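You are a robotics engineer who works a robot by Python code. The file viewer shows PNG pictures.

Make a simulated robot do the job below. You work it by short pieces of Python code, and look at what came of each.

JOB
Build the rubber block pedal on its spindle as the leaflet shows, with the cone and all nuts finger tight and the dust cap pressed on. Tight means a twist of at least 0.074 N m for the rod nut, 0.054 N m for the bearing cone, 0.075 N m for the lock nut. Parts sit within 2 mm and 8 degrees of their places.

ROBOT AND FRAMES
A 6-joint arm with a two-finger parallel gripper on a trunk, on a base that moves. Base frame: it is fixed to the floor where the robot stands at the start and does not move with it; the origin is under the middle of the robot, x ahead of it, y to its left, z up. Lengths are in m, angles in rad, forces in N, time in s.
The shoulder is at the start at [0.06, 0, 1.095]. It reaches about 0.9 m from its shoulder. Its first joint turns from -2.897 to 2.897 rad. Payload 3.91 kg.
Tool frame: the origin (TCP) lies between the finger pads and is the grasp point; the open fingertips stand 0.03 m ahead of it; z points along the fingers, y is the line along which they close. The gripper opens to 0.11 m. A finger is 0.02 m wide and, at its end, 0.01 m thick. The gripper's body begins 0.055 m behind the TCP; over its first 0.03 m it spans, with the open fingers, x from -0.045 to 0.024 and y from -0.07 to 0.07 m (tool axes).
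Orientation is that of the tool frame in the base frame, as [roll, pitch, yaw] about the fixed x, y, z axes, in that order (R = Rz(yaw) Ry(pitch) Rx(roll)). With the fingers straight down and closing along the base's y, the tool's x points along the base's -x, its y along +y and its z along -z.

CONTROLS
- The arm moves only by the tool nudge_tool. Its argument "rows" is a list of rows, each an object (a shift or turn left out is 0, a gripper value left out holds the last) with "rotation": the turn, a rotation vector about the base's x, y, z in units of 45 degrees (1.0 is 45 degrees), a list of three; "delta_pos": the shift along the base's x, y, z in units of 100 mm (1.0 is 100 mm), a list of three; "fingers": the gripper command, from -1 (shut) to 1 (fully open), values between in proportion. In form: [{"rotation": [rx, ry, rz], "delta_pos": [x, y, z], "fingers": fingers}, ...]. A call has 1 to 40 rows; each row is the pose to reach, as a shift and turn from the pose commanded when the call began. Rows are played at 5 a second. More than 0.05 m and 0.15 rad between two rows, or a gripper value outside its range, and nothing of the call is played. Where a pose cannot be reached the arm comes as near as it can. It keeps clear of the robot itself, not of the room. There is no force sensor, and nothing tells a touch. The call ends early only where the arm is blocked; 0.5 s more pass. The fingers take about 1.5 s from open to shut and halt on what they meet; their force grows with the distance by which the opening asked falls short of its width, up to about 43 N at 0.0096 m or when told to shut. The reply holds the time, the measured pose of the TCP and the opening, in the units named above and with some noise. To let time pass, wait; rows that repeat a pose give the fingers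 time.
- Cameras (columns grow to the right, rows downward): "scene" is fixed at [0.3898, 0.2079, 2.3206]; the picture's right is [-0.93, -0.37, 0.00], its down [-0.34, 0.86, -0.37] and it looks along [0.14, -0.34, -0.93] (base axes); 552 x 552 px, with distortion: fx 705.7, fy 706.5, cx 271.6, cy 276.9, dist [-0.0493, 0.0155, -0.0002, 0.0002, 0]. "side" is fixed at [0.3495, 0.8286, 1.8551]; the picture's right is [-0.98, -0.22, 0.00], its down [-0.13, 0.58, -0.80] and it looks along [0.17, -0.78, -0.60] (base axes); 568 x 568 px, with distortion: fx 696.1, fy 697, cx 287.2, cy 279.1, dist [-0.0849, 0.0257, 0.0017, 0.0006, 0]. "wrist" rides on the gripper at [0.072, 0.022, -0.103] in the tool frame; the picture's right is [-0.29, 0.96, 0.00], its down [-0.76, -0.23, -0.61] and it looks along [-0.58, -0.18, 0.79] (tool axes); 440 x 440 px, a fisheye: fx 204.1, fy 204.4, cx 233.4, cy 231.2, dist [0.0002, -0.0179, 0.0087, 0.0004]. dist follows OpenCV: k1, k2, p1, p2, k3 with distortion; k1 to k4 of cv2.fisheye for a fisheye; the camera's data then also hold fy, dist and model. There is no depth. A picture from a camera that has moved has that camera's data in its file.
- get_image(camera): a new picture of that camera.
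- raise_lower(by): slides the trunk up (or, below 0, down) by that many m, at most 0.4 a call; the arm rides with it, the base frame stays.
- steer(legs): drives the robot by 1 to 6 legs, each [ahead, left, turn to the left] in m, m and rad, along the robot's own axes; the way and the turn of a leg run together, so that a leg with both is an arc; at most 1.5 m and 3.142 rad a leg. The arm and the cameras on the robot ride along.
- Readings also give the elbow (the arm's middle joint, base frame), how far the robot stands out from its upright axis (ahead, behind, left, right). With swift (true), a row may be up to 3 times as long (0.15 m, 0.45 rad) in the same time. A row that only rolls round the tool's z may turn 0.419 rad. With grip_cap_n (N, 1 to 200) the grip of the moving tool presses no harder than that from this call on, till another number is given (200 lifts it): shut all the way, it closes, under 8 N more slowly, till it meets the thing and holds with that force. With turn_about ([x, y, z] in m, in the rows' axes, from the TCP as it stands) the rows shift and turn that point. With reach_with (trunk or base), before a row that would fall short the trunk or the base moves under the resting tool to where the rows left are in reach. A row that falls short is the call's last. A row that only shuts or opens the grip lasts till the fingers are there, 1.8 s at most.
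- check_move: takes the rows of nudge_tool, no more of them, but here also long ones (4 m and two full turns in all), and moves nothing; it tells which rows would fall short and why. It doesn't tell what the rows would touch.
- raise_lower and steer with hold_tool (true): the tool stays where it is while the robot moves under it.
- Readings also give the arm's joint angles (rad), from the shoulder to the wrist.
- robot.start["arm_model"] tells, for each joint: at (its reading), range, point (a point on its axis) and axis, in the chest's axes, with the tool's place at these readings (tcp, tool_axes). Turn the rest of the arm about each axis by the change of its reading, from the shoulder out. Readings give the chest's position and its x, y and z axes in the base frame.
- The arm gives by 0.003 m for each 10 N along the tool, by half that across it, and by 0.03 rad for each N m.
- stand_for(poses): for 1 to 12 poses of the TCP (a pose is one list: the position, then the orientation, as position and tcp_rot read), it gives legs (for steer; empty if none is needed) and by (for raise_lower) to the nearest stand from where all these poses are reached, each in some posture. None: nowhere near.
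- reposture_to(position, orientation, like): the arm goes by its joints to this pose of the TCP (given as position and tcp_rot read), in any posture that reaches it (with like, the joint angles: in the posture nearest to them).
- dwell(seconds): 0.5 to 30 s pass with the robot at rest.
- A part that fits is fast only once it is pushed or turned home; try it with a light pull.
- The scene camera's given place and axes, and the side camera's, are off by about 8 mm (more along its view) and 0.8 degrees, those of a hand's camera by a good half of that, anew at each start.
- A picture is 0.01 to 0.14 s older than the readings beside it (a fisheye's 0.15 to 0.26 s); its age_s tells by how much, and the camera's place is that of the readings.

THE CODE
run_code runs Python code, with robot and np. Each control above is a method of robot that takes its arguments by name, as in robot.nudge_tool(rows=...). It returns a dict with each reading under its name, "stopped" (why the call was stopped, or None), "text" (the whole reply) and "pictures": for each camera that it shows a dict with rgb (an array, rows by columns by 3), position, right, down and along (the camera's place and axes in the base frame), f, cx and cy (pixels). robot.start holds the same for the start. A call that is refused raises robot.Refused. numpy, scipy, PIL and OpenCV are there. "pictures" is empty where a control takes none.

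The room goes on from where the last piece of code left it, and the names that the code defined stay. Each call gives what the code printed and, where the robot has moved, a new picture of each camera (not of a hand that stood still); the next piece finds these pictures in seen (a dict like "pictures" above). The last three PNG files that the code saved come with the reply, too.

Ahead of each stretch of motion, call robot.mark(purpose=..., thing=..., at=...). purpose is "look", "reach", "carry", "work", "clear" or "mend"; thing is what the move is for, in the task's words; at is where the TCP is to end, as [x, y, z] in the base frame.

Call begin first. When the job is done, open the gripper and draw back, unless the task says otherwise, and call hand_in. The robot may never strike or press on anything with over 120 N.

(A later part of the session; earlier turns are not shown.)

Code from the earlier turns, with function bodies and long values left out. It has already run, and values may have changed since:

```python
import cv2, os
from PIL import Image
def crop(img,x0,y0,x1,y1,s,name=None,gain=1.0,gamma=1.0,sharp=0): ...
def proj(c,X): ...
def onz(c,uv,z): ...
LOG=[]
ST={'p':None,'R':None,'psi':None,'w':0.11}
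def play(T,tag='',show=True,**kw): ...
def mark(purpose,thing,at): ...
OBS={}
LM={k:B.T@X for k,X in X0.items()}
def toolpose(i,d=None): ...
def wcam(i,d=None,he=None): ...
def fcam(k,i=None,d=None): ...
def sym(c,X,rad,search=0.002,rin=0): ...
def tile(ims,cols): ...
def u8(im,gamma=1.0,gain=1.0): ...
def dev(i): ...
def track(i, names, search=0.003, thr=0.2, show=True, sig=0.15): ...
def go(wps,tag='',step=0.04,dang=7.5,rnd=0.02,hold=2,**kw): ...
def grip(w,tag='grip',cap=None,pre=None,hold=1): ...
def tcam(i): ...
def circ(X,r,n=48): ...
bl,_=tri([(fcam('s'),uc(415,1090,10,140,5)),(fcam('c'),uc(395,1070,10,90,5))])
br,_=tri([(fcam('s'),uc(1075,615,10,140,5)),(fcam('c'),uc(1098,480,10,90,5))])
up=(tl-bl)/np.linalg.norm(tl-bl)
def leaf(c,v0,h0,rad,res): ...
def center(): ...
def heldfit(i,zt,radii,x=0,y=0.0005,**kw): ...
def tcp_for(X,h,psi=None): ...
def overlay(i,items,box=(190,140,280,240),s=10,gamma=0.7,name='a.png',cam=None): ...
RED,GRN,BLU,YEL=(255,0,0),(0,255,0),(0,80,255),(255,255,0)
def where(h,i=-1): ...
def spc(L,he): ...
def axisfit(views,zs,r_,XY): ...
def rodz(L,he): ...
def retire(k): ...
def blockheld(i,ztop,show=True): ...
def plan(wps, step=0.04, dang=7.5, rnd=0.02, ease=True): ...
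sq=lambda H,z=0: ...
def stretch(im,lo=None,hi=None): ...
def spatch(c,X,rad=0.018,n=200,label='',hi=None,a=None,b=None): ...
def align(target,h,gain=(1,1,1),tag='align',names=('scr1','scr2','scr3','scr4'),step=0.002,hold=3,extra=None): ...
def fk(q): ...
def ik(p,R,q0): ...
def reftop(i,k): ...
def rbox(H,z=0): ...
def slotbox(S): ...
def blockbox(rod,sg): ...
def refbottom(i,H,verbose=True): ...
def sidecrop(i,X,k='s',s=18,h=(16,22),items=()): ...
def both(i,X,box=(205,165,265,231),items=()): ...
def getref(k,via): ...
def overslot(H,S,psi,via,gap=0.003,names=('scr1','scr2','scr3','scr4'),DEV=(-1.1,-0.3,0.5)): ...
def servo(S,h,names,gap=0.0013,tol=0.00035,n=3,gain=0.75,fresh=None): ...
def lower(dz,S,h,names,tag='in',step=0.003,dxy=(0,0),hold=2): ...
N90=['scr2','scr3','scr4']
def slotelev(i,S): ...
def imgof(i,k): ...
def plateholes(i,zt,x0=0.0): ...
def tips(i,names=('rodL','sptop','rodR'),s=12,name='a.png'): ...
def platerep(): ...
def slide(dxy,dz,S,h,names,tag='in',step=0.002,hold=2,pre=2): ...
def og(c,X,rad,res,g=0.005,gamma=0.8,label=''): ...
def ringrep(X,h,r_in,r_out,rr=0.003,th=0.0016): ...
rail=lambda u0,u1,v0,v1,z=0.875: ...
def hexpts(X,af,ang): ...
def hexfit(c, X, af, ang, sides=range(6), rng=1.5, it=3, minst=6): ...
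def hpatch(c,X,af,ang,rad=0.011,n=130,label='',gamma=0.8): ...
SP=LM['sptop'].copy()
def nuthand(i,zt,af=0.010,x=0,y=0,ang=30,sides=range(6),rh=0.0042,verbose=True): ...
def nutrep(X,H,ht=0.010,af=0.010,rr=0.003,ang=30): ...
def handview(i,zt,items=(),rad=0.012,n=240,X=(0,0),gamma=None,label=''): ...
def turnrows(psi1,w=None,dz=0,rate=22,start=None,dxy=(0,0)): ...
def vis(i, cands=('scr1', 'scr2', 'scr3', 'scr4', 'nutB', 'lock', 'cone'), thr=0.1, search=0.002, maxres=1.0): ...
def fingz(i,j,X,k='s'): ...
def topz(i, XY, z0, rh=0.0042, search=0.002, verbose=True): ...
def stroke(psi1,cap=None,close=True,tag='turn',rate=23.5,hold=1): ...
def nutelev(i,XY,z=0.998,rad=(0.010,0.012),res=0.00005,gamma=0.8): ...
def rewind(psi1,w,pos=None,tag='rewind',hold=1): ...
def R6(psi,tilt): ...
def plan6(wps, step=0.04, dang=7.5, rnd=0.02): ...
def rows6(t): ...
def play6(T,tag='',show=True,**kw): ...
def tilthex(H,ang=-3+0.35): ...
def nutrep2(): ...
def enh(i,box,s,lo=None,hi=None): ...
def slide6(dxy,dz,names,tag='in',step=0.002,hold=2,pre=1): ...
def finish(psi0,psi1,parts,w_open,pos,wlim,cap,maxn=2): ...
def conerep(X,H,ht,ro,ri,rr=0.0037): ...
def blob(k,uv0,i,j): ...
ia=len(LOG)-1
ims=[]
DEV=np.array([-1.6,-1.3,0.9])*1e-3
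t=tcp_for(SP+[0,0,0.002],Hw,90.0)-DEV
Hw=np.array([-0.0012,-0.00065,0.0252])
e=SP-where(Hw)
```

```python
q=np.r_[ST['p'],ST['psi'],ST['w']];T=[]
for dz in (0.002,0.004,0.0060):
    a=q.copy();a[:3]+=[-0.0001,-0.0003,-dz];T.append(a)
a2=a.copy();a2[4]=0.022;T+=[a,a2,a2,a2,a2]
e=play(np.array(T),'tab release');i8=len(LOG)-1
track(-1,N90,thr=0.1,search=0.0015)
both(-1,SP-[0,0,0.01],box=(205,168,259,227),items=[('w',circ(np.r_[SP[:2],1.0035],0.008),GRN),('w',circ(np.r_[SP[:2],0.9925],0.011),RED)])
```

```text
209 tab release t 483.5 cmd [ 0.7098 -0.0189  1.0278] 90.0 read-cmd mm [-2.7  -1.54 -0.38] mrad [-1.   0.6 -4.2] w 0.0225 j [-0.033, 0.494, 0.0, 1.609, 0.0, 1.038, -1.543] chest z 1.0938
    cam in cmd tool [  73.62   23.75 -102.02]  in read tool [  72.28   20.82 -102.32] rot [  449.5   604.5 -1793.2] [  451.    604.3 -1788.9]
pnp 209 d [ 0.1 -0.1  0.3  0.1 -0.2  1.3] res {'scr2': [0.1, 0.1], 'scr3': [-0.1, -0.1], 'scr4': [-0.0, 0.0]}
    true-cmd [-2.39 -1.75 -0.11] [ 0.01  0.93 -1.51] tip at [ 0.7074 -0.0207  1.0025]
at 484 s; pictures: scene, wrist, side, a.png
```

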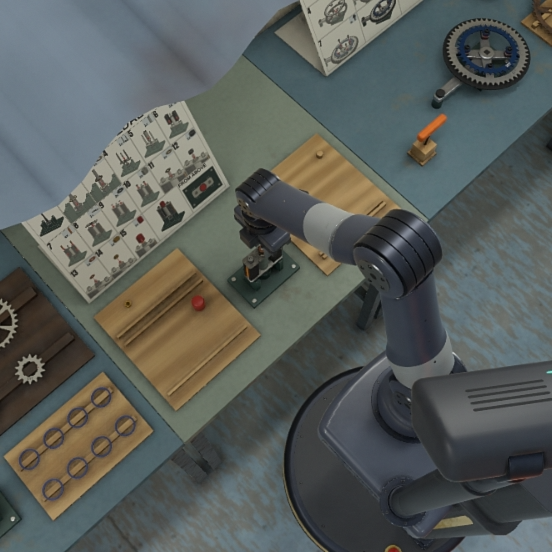

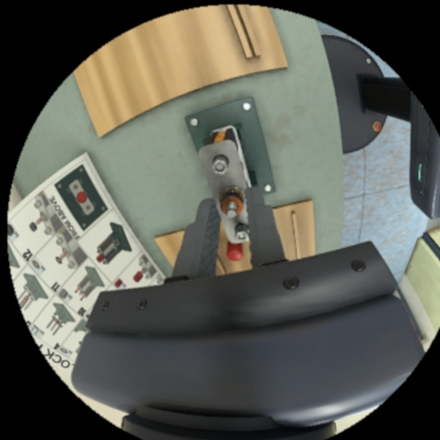

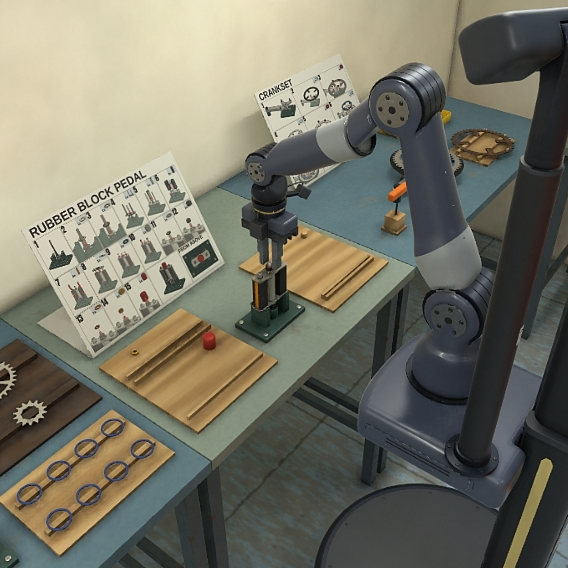

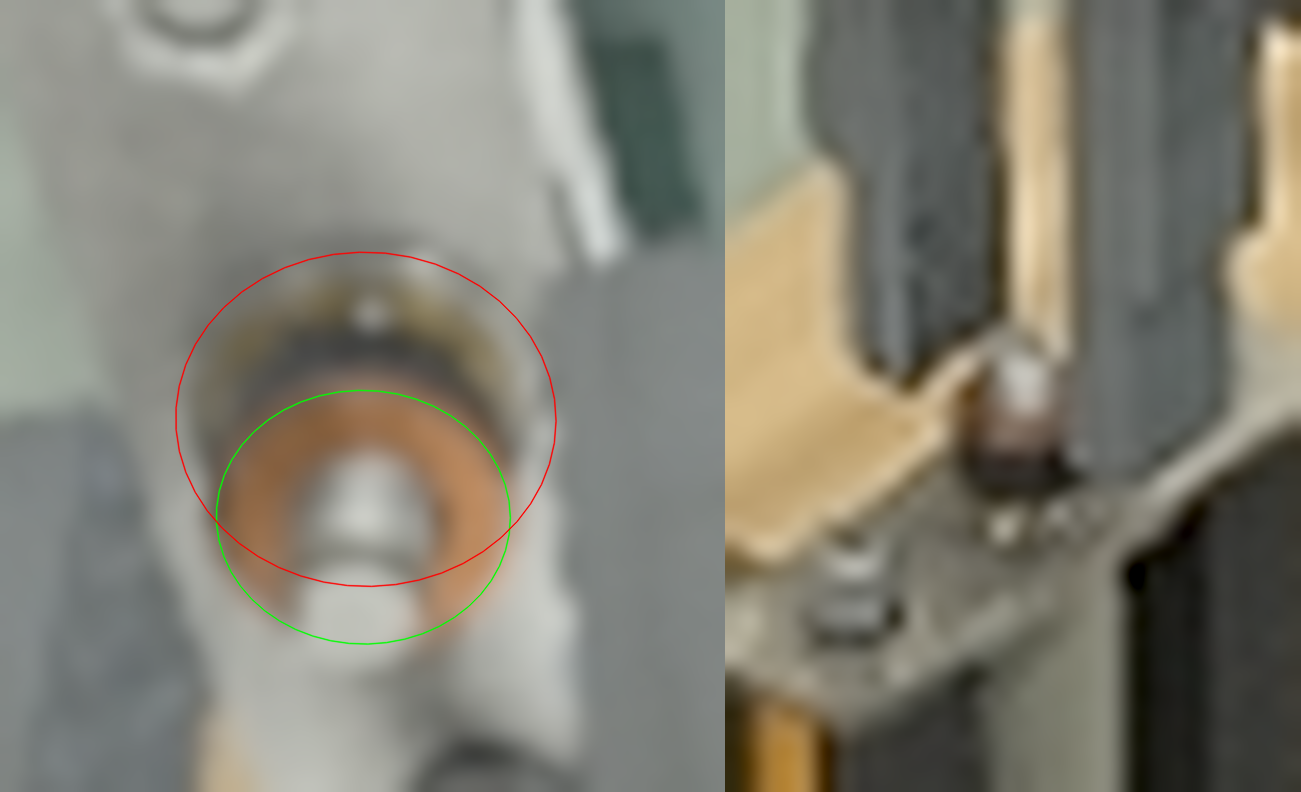

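```python
for i in range(160,210):
    e=LOG[i];print(i,e.get('tag'),np.round(e['cmd_p'],4),round(e['width'],4), round(np.degrees(np.arctan2(-e['cmd_R'][1,0],-e['cmd_R'][0,0]))))
```

```text
160 nutB release [ 0.7099 -0.0483  1.0202] 0.0182 72
161 smallret hover [0.8558 0.2103 0.8897] 0.0276 90
162 smallret grip [0.8553 0.2103 0.8871] 0.0162 90
163 smallret over [ 0.7097 -0.0182  1.0388] 0.0162 90
164 in [ 0.7103 -0.0181  1.0373] 0.0162 90
165 in [ 0.7102 -0.0182  1.0328] 0.0162 90
166 in [ 0.7101 -0.0184  1.0178] 0.0162 90
167 smallret release [ 0.7101 -0.0184  1.0178] 0.0259 90
168 cone hover [0.8293 0.2568 0.9035] 0.0259 180
169 cone down [0.8294 0.2586 0.8908] 0.0259 180
170 cone grip [0.8294 0.2586 0.8908] 0.0161 180
171 cone over [ 0.711  -0.0175  1.042 ] 0.0161 166
172 in [ 0.7102 -0.0175  1.0406] 0.0161 166
173 in [ 0.7106 -0.0183  1.0408] 0.0161 166
174 in [ 0.7106 -0.0184  1.0363] 0.0161 166
175 in [ 0.7106 -0.0181  1.0328] 0.0161 166
176 in [ 0.7106 -0.0181  1.0288] 0.0161 166
177 in [ 0.7106 -0.0181  1.0248] 0.0161 166
178 in [ 0.7106 -0.0181  1.0213] 0.0161 166
179 cone turn [ 0.7109 -0.0175  1.0213] 0.0161 -164
180 rewind [ 0.7098 -0.0177  1.0222] 0.0218 166
181 turn [ 0.7098 -0.0177  1.0222] 0.015 -164
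182 rewind [ 0.7098 -0.0177  1.0218] 0.021 151
183 turn [ 0.7098 -0.0177  1.0218] 0.0154 106
184 turn [ 0.7098 -0.0177  1.0218] 0.0154 -164
185 rewind [ 0.7098 -0.0177  1.0216] 0.0211 166
186 turn [ 0.7098 -0.0177  1.0216] 0.0159 151
187 turn [ 0.7098 -0.0177  1.0216] 0.0148 -9
188 turn [ 0.7098 -0.0177  1.0216] 0.0148 -29
189 turn [ 0.7098 -0.0177  1.0216] 0.0148 -96
190 turn [ 0.7098 -0.0177  1.0216] 0.0148 -164
191 rewind [ 0.7098 -0.0177  1.0214] 0.0211 151
192 turn [ 0.7098 -0.0177  1.0214] 0.0154 84
193 turn [ 0.7098 -0.0177  1.0214] 0.0154 17
194 turn [ 0.7098 -0.0177  1.0214] 0.0158 -50
195 turn [ 0.7098 -0.0177  1.0214] 0.0161 -110
196 turn [ 0.7098 -0.0177  1.0214] 0.0152 -132
197 turn [ 0.7098 -0.0177  1.0214] 0.016 -155
198 cone release [ 0.7098 -0.0177  1.0214] 0.0219 -155
199 tab hover [0.6316 0.2477 0.904 ] 0.0269 0
200 tab grip [0.6325 0.2488 0.886 ] 0.0153 0
201 tab over [ 0.7099 -0.0214  1.0388] 0.0 90
202 tab2 hover [0.5787 0.2509 0.8902] 0.0275 90
203 tab2 down [0.5787 0.2513 0.8782] 0.0275 90
204 tab2 grip [0.5787 0.2513 0.8782] 0.0146 90
205 tab2 lift [0.5787 0.2513 0.8902] 0.0146 90
206 tab over [ 0.7096 -0.0188  1.0389] 0.0146 90
207 in [ 0.7098 -0.0187  1.0373] 0.0146 90
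208 in [ 0.7099 -0.0186  1.0338] 0.0146 90
209 tab release [ 0.7098 -0.0189  1.0278] 0.0225 90
at 484 s; pictures: none, as the robot has not moved
```

```python
c=wcam(168)
ims=[leaf(c,0.2,0.09,(0.16,0.11),0.0003)] if False else []
ims.append(og(wcam(168),LM['lock'],0.02,0.0001,label='168 lock'))
ims.append(og(wcam(161),LM['lock'],0.02,0.0001,label='161 lock'))
ims.append(og(wcam(170),LM['lock'],0.02,0.0001,label='170 lock'))
ims.append(og(fcam('s',209),LM['lock'],0.02,0.0001,label='side lock'))
ims.append(og(fcam('s',209),LM['cap'],0.02,0.0001,label='side cap'))
ims.append(og(fcam('c',209),LM['cap'],0.02,0.0001,label='scene cap'))
Image.fromarray(tile(ims,3)).save('a.png')
Image.fromarray(np.hstack([cv2.resize(u8(LOG[209]['s']['rgb'],0.9),(880,880)),cv2.resize(u8(LOG[209]['w']['rgb'],0.9),(880,880))])).save('b.png')
```

```text
at 484 s; pictures: a.png, b.png
```

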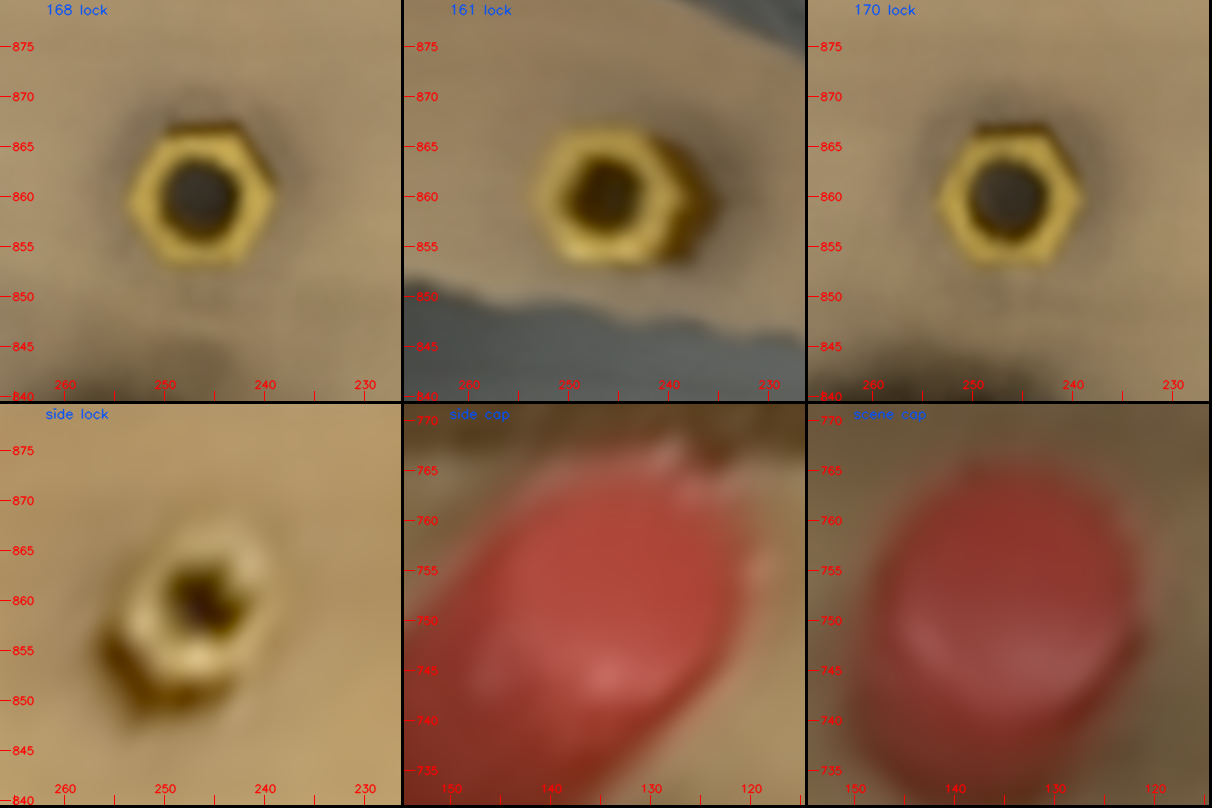

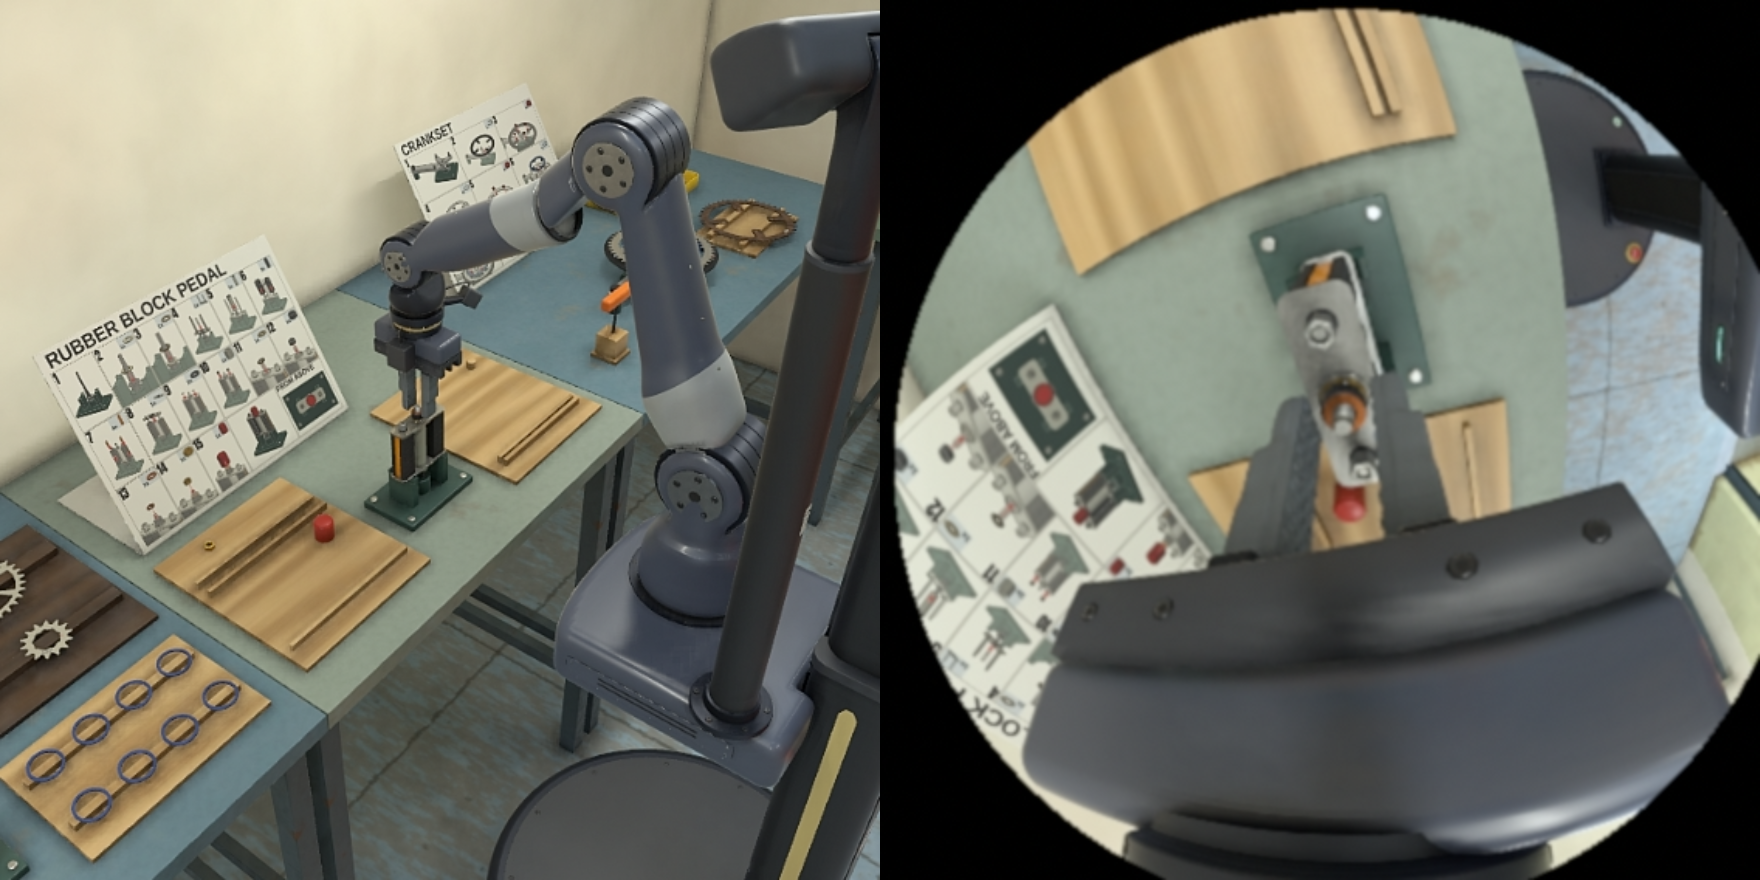

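```python
L=LM['lock'].copy()
hov=np.array([L[0]+0.002,L[1]+0.0015,0.902])
wps=[(ST['p']+[0,0,0.035],None,None,0.02),(hov+[-0.01,-0.02,0.07],152,0.024,0.04),(hov,152,0.024,0.025)]
T=plan(wps,rnd=0.025)
print(len(T));print(np.round(T[:6],4))
r=robot.check_move(rows=rows6(np.c_[T,np.zeros(len(T))][:40]));print(r['text'][:600])
```

```text
15
[[  0.7098  -0.0189   1.0338  90.       0.022 ]
 [  0.7099  -0.0187   1.0511  90.0712   0.022 ]
 [  0.718   -0.0047   1.0575  93.5797   0.0221]
 [  0.7323   0.0202   1.0484  99.8403   0.0223]
 [  0.7494   0.0501   1.0374 107.3291   0.0226]
 [  0.7666   0.0799   1.0264 114.8257   0.0228]]
every row is in reach
at 484 s; pictures: scene, wrist, side
```

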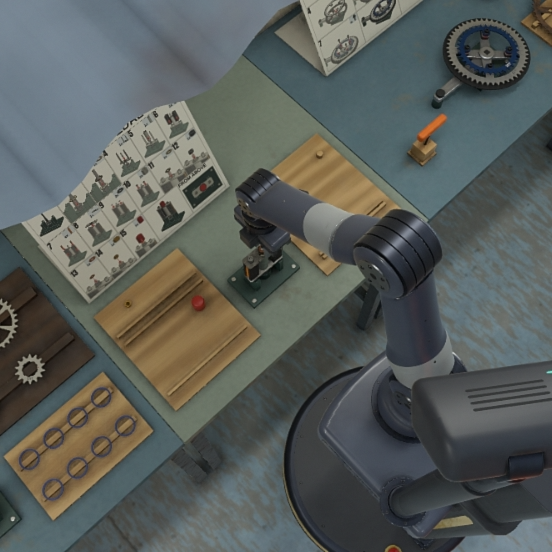

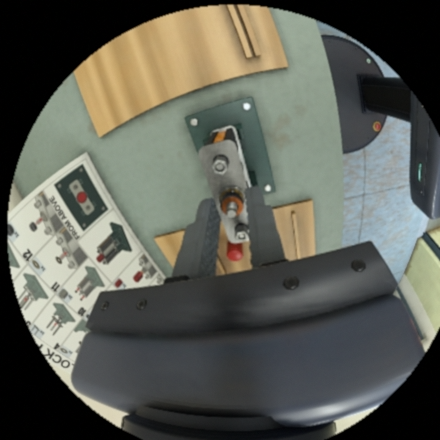

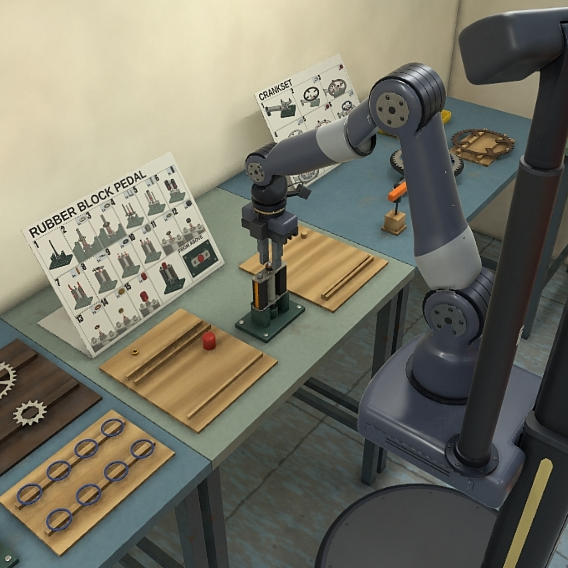

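```python
wps=[(ST['p']+[0,0,0.045],None,None,0.02),(hov+[-0.01,-0.02,0.08],152,0.024,0.04),(hov,152,0.024,0.025)]
mark('reach','lock nut',[hov[0],hov[1],0.8895])
e=go(wps,'lock hover',rnd=0.03)
i=len(LOG)-1
track(i,['lock'])
c=wcam(i)
x,er=hexfit(c,L,0.013,2);print(x,er)
p,R=toolpose(i);print('tool',p,'dev',dev(i),'nut in tool',R.T@(np.r_[x[:2],L[2]]-p)*1e3)
zt=p[2]-L[2]
ims=[handview(i,zt,[(hexpts([0,0,0],0.013,30),RED)],gamma=0.8,rad=0.02,n=300),overlay(i,[('w',hexpts(np.r_[x[:2],L[2]],x[2],x[3]),GRN)],box=(190,150,280,240),s=7,name=None)]
Image.fromarray(tile(ims,2)).save('a.png')
```

```text
210 lock hover t 487.2 cmd [0.8616 0.2479 0.902 ] 152.0 read-cmd mm [-0.87  0.18  0.7 ] mrad [-2.4 -3.2 -6.3] w 0.0233 j [-0.461, 1.208, 0.0, 0.712, -0.003, 1.218, -2.194] chest z 1.0944
    cam in cmd tool [  70.28   24.56 -103.2 ]  in read tool [  71.69   23.92 -102.2 ] rot [  447.4   606.5 -1794.6] [  452.1   607.8 -1788. ]
pnp 210 d [-0.6 -0.5  0.  -0.2  0.3 -0. ] res {'lock': [0.0, 0.0]}
    true-cmd [-2.3  -1.4   0.65] [-1.32 -1.22 -5.01] tip at [0.8594 0.2465 0.8774]
[0.8597 0.2464 0.0128 0.4248] 0.06824762844660423
tool [0.8593 0.2465 0.9026] dev (array([-2.3044, -1.3994,  0.6488]), array([-1.3174, -1.2224, -5.0073])) nut in tool [ 0.3329 -0.0859 32.614 ]
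at 487 s; pictures: scene, wrist, side, a.png
```

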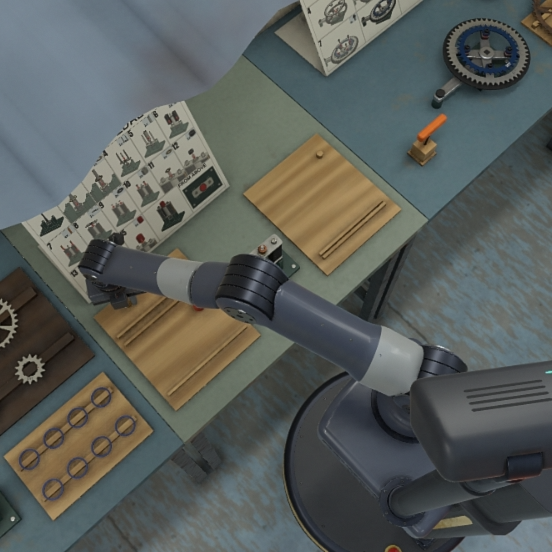

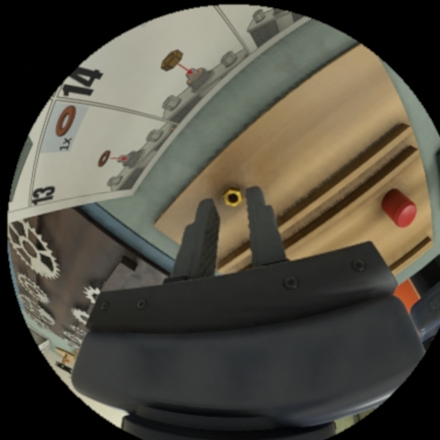

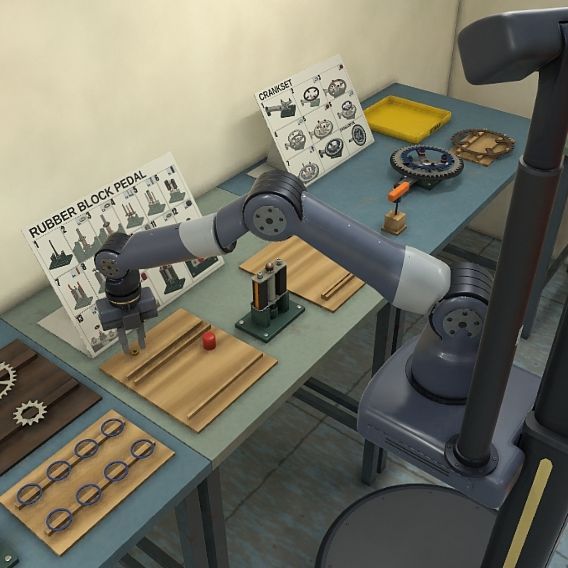

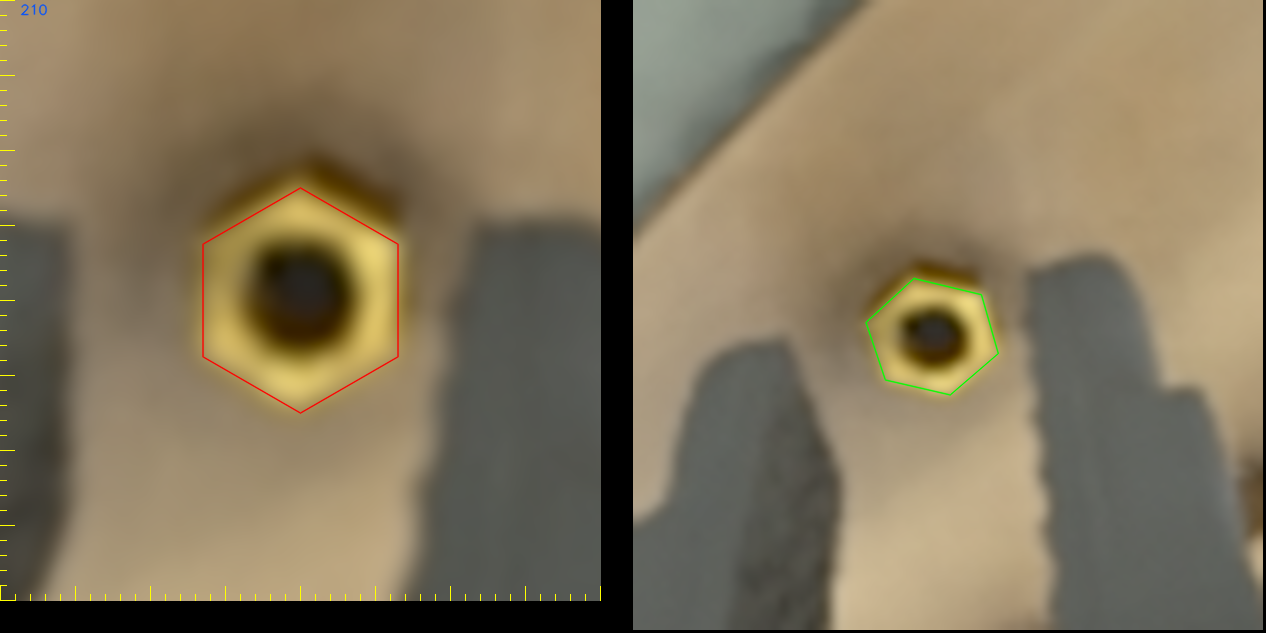

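```python
ims=[]
for j in (161,162,168,170,210):
    c=wcam(j)
    for h in (0.005,0.007):
        pass
    cc=proj(c,L)[0].round().astype(int)
    hp=hexpts(np.r_[0.8597,0.2464,0.870],0.013,1)
    ims.append(overlay(j,[('w',hp,GRN),('w',hp-[0,0,0.005],RED),('w',hp-[0,0,0.007],BLU)],box=(cc[0]-22,cc[1]-22,cc[0]+22,cc[1]+22),s=12,name=None))
Image.fromarray(tile(ims,3)).save('a.png')
print([ (k,np.round(v[0],2)) for k,v in OBS.items() if k[1]=='lock'])
```

```text
[(('c', 'lock'), array([127.43, 303.14])), (('s', 'lock'), array([134.71, 351.  ])), ((2, 'lock'), array([348., 165.])), ((3, 'lock'), array([341., 119.])), ((5, 'lock'), array([367.38, 128.27])), ((6, 'lock'), array([368.03, 128.82])), ((7, 'lock'), array([368.52, 128.89])), ((11, 'lock'), array([188.01,  37.67])), ((12, 'lock'), array([184.72,  27.51])), ((13, 'lock'), array([183.34,  27.23])), ((94, 'lock'), array([411.72, 145.66])), ((95, 'lock'), array([411.03, 143.9 ])), ((123, 'lock'), array([406.26, 135.44])), ((127, 'lock'), array([ 81.56, 206.24])), ((132, 'lock'), array([ 81.06, 206.1 ])), ((137, 'lock'), array([353.23, 189.46])), ((138, 'lock'), array([357.02, 200.61])), ((139, 'lock'), array([356.95, 200.6 ])), ((140, 'lock'), array([391.11, 142.84])), ((141, 'lock'), array([391.04, 143.61])), ((142, 'lock'), array([392.11, 145.11])), ((143, 'lock'), array([392.4 , 146.49])), ((144, 'lock'), array([392.56, 146.61])), ((168, 'lock'), array([229.57, 157.19])), ((169, 'lock'), array([233.45, 161.09])), ((170, 'lock'), array([232.95, 160.97])), ((187, 'lock'), array([405.9 , 185.86])), ((210, 'lock'), array([232.29, 197.85]))]
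at 487 s; pictures: a.png
```

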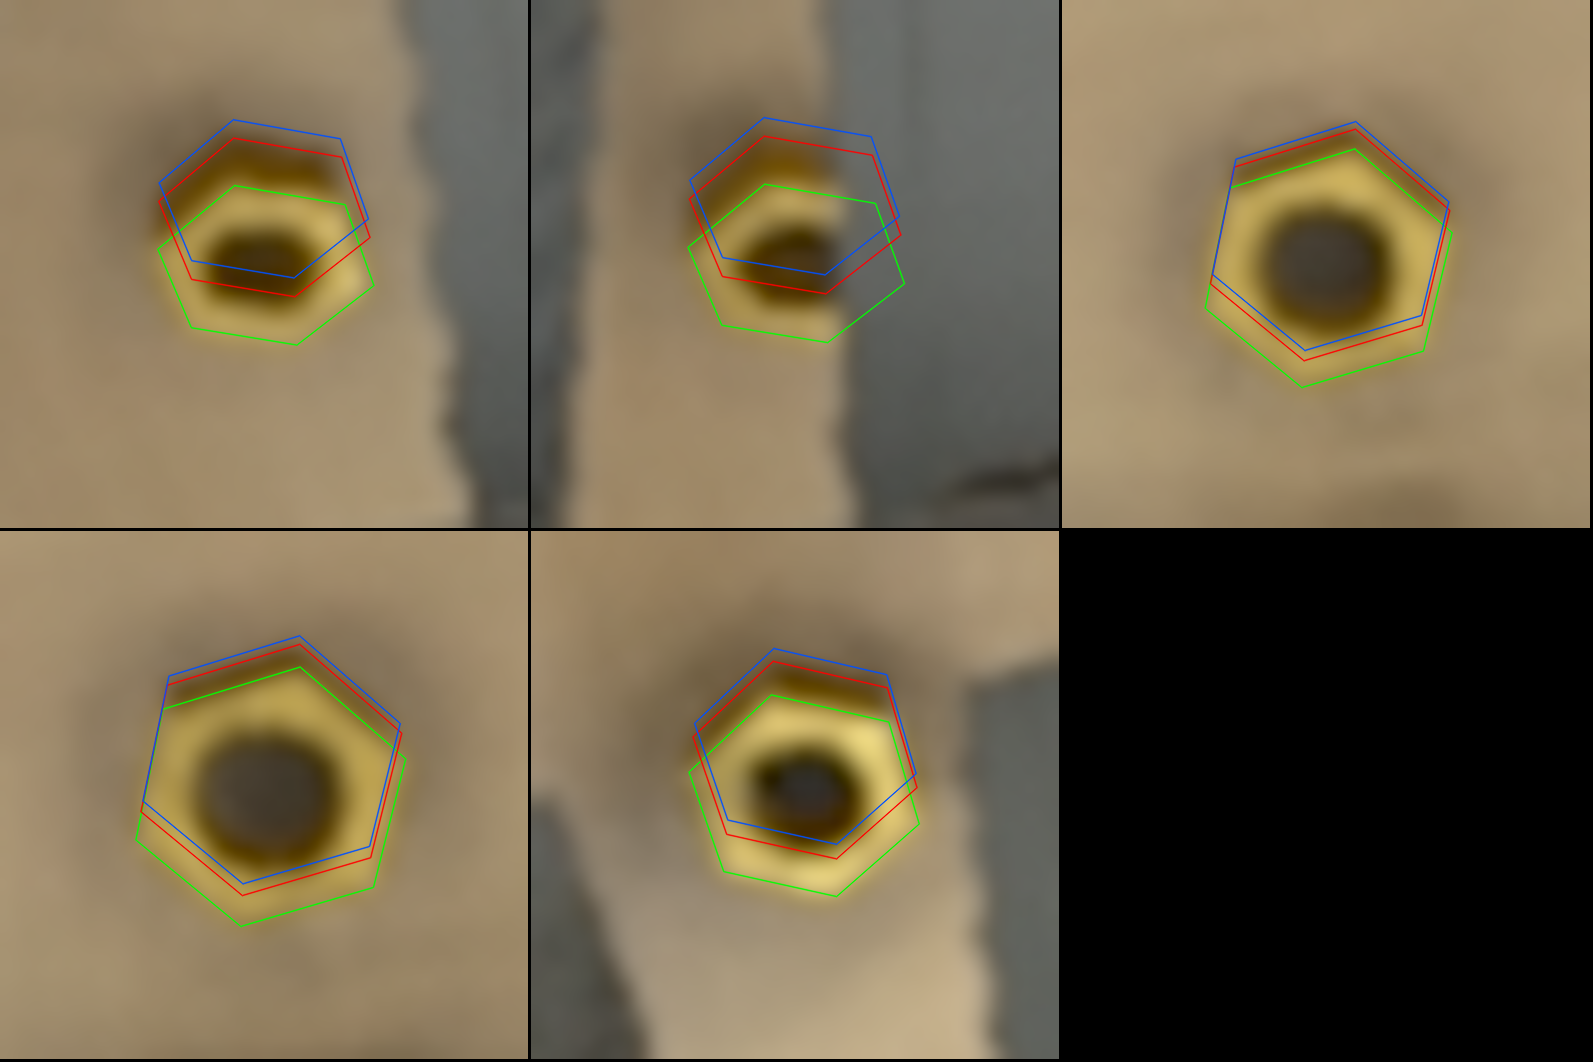

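```python
print(bl,br,up)
ims=[]
for j in (168,210,161):
    c=wcam(j)
    ims.append(leaf(c,0.21,0.04,(0.13,0.045),0.00016))
Image.fromarray(np.vstack(ims)).save('a.png')
print(ims[0].shape)
im=crop(LOG[210]['w']['rgb'],140,30,240,110,12,gamma=0.9);Image.fromarray(im).save('b.png')
```

```text
[0.922  0.3074 0.8623] [ 0.9252 -0.1121  0.8612] [0.4984 0.0016 0.867 ]
(563, 1625, 3)
at 487 s; pictures: a.png, b.png
```

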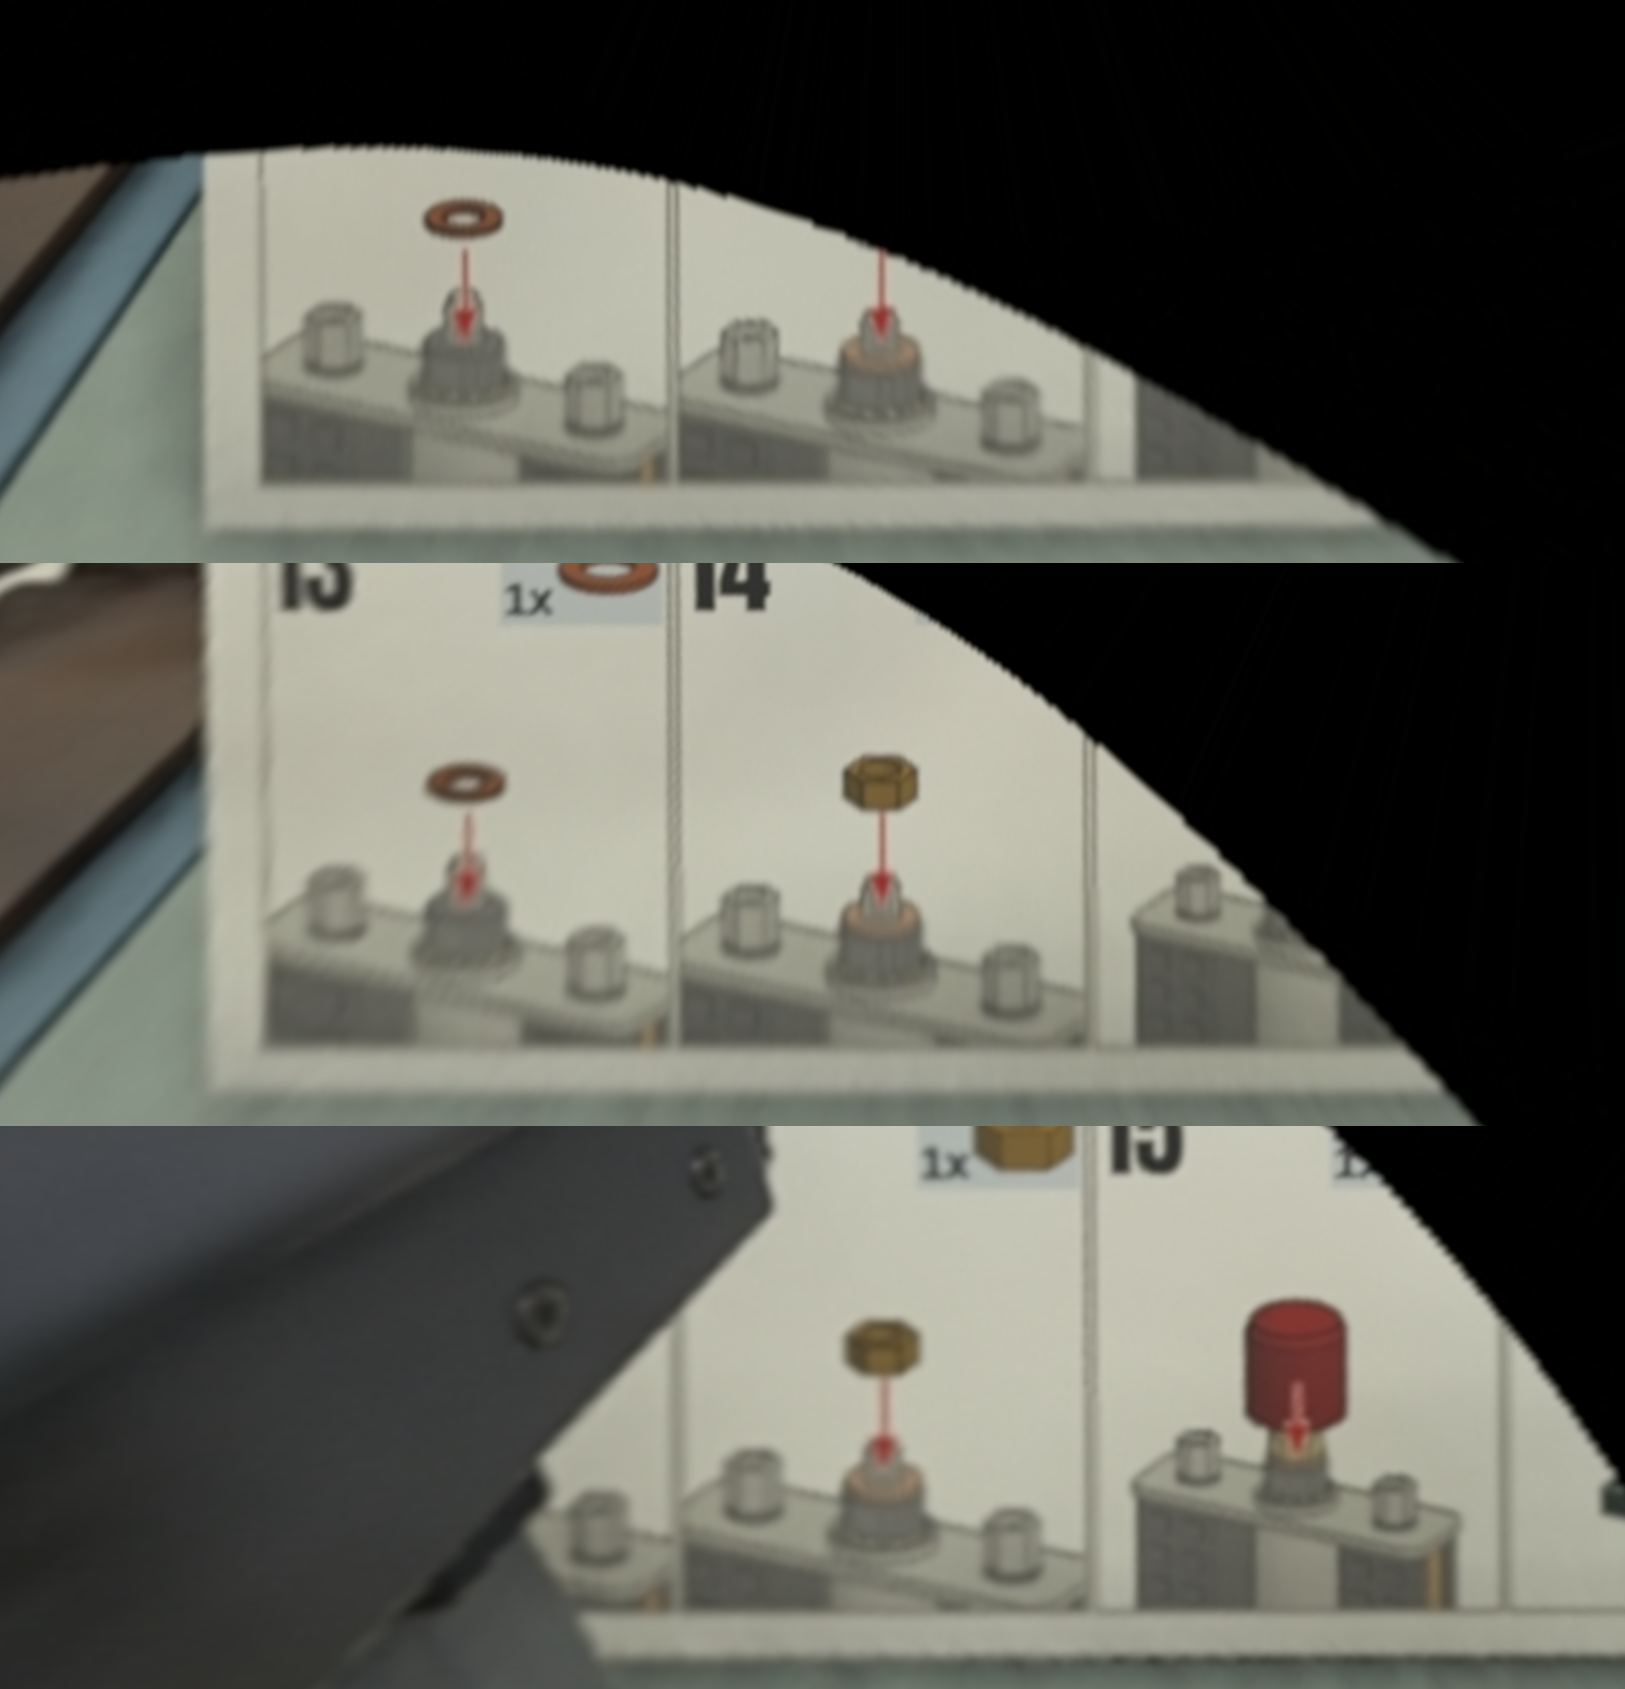

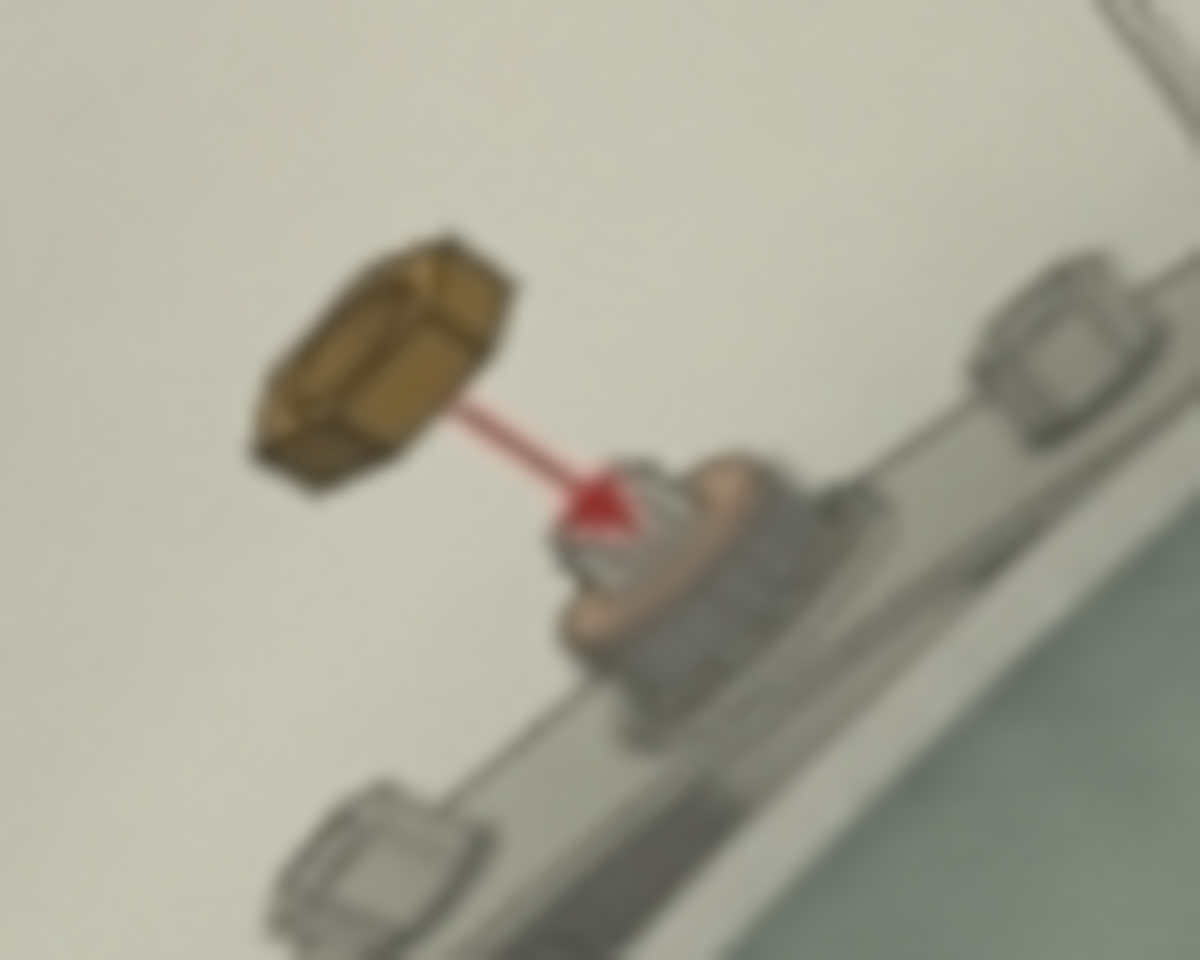

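```python
rays=[]
for j in (161,168,169,170,210):
    c=wcam(j,d=np.zeros(6))
    X,f=sym(c,L,0.006,0.003)
    try:
        x,er=hexfit(c,X,0.013,1)
    except Exception as ex: print(ex);continue
    Y=np.r_[x[:2],L[2]];d=Y-c['position'];d/=np.linalg.norm(d)
    print(j,np.round(X,4),round(f,3),np.round(x,4),round(er,3),'z if AF13',round(c['position'][2]-(c['position'][2]-L[2])*0.013/x[2],4),'slope',np.round(d[:2]/d[2],2))
    rays.append((c['position'],d))
A=sum(np.eye(3)-np.outer(d,d) for o,d in rays);b=sum((np.eye(3)-np.outer(d,d))@o for o,d in rays)
Xl=np.linalg.solve(A,b);print(Xl,[np.round(np.linalg.norm(np.cross(Xl-o,d))*1e3,2) for o,d in rays])
for z in (0.868,0.869,0.870):
    c=wcam(210);Y=onz(c,proj(c,np.r_[0.8597,0.2464,0.870]),z);Y=np.ravel(Y);p,R=toolpose(210);print(z,Y,R.T@(Y-p)*1e3)
```

```text
161 [0.8602 0.2464 0.87  ] 0.035 [0.86   0.2461 0.0128 0.8984] 0.077 z if AF13 0.8676 slope [-0.22 -0.85]
168 [0.8589 0.2461 0.87  ] 0.026 [0.859  0.246  0.0126 1.4414] 0.05 z if AF13 0.8652 slope [ 0.28 -0.11]
169 [0.8596 0.2463 0.87  ] 0.033 [0.8597 0.2463 0.0125 0.9419] 0.059 z if AF13 0.8655 slope [ 0.3  -0.09]
170 [0.8592 0.2465 0.87  ] 0.032 [ 0.8593  0.2464  0.0124 -0.4354] 0.066 z if AF13 0.8642 slope [ 0.3 -0.1]
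210 [0.8603 0.247  0.87  ] 0.073 [0.8603 0.2469 0.0128 0.4175] 0.069 z if AF13 0.8683 slope [ 0.37 -0.38]
[0.8598 0.2463 0.8704] [np.float64(0.42), np.float64(0.7), np.float64(0.06), np.float64(0.37), np.float64(0.85)]
0.868 [0.859  0.2472 0.868 ] [-0.667  -0.3911 34.6475]
0.869 [0.8593 0.2468 0.869 ] [-0.1624 -0.2288 33.6485]
0.87 [0.8597 0.2464 0.87  ] [ 0.3421 -0.0664 32.6494]
at 487 s; pictures: none, as the robot has not moved
```

```python
mark('reach','lock nut',[0.8616,0.2481,0.8887])
go([([0.8616,0.2481,0.8887],151,None)],'lock down',step=0.006,hold=2)
i=len(LOG)-1;track(i,['lock'])
p,R=toolpose(i);c=wcam(i)
x,er=hexfit(c,L,0.013,1);print(x,er)
for z in (0.868,0.869,0.870):
    Y=np.ravel(onz(c,proj(c,np.r_[x[:2],0.870]),z));print(z,Y,R.T@(Y-p)*1e3)
zt=p[2]-0.869
ims=[handview(i,zt,[(hexpts([0,0,0],0.013,30),RED)],gamma=0.8,rad=0.02,n=300),sidecrop(i,L,s=14)]
Image.fromarray(tile(ims,2)).save('a.png')
```

```text
211 lock down t 488.5 cmd [0.8616 0.2481 0.8887] 151.0 read-cmd mm [-1.6  -0.23 -0.4 ] mrad [-2.8 -1.9  3.2] w 0.0233 j [-0.463, 1.232, 0.0, 0.703, -0.003, 1.203, -2.183] chest z 1.0944
    cam in cmd tool [  70.79   21.59 -102.4 ]  in read tool [  72.32   21.01 -102.55] rot [  449.6   599.9 -1786.5] [  450.6   604.4 -1788.5]
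pnp 211 d [-0.4 -0.2  0.  -0.1  0.1 -0. ] res {'lock': [0.0, 0.0]}
    true-cmd [-1.8  -0.48 -0.31] [-2.92 -0.91  4.63] tip at [0.8598 0.2475 0.8632]
[0.8597 0.2465 0.0128 1.658 ] 0.09181587710654134
0.868 [0.8589 0.2473 0.868 ] [-0.6634  0.6611 20.3937]
0.869 [0.8593 0.2469 0.869 ] [-0.1017  0.8334 19.3953]
0.87 [0.8597 0.2465 0.87  ] [ 0.4599  1.0057 18.3969]
at 489 s; pictures: scene, wrist, side, a.png
```

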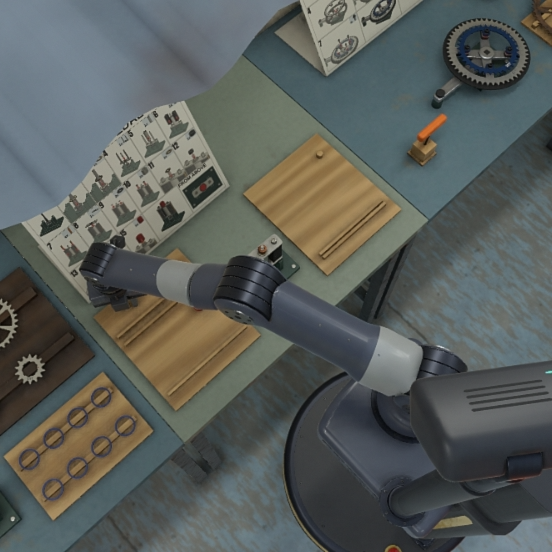

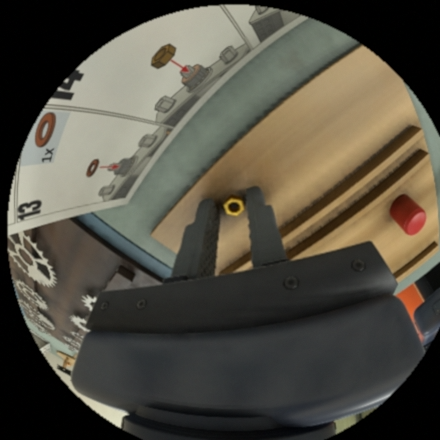

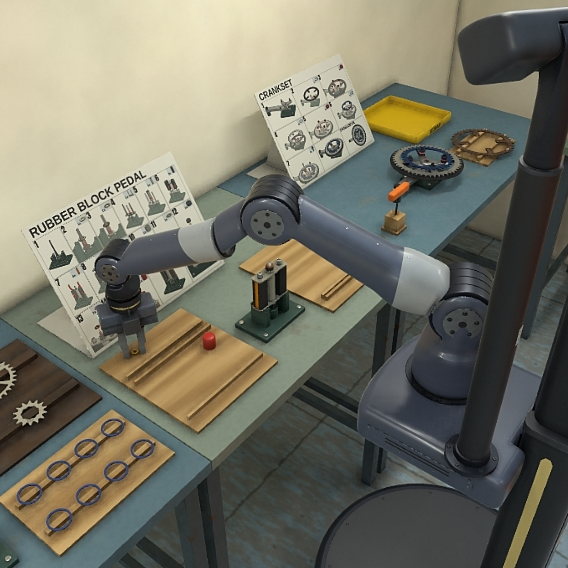

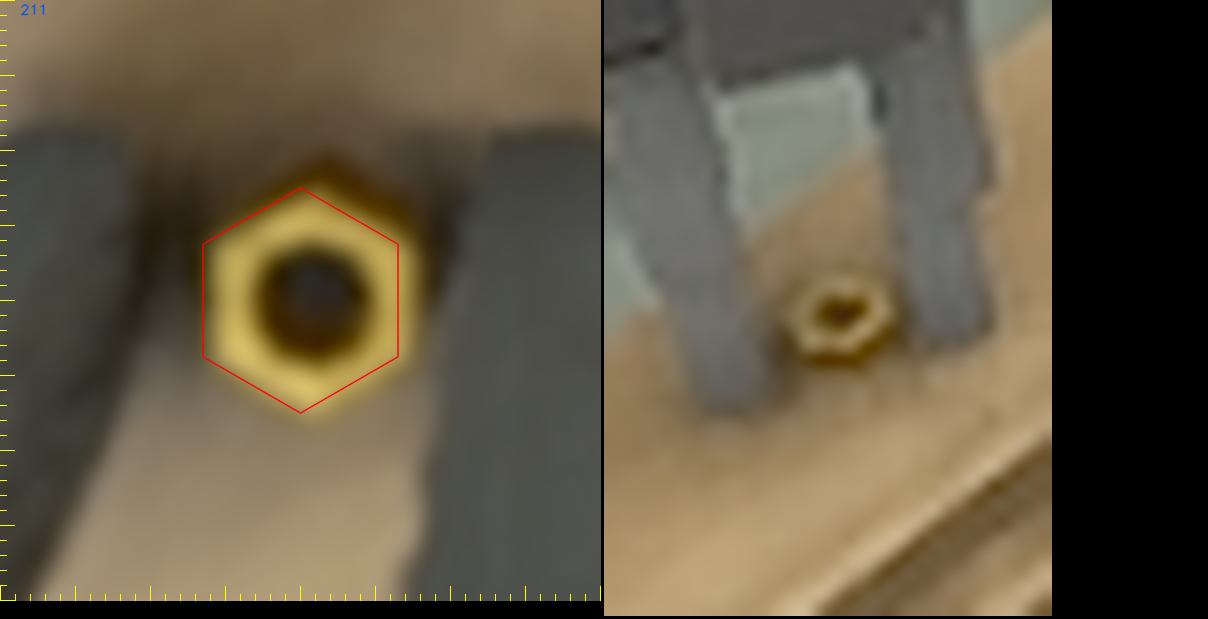

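```python
e=grip(0.0,'lock grip',cap=14,pre=ST['p']+[-0.0001,-0.0004,0.0008],hold=1)
i=len(LOG)-1
p,R=toolpose(i);print(p,dev(i))
zt=p[2]-0.869
tc=tcam(i)
for z_ in (zt-0.001,zt,zt+0.001):
    x,er=hexfit(tc,[0,0,-z_],0.013,90,sides=[1,2,4,5]);print(z_,x,er)
ims=[handview(i,zt,[(hexpts([0,0,0],0.013,30),RED)],gamma=0.8,rad=0.02,n=300),sidecrop(i,L,s=14)]
Image.fromarray(tile(ims,2)).save('a.png')
```

```text
212 lock grip t 490.0 cmd [0.8615 0.2477 0.8895] 151.0 read-cmd mm [-1.64 -0.23 -0.8 ] mrad [-4.6 -0.9 -5.8] w 0.0126 j [-0.461, 1.232, 0.0, 0.705, -0.003, 1.204, -2.176] chest z 1.0944
    cam in cmd tool [  69.86   22.33 -101.2 ]  in read tool [  71.62   21.28 -101.71] rot [  448.2   604.1 -1794.9] [  449.8   607.4 -1787.7]
[0.8597 0.2476 0.8884] (array([-1.8323, -0.116 , -1.1405]), array([-3.2272, -0.1648, -4.494 ]))
0.0183594501013441 [ 0.0008  0.0001  0.0125 90.9328] 0.08240660437804949
0.0193594501013441 [ 0.0002  0.0003  0.0126 90.9309] 0.08360499036959941
0.0203594501013441 [-0.0004  0.0004  0.0127 90.926 ] 0.08360495245467041
at 490 s; pictures: scene, wrist, side, a.png
```

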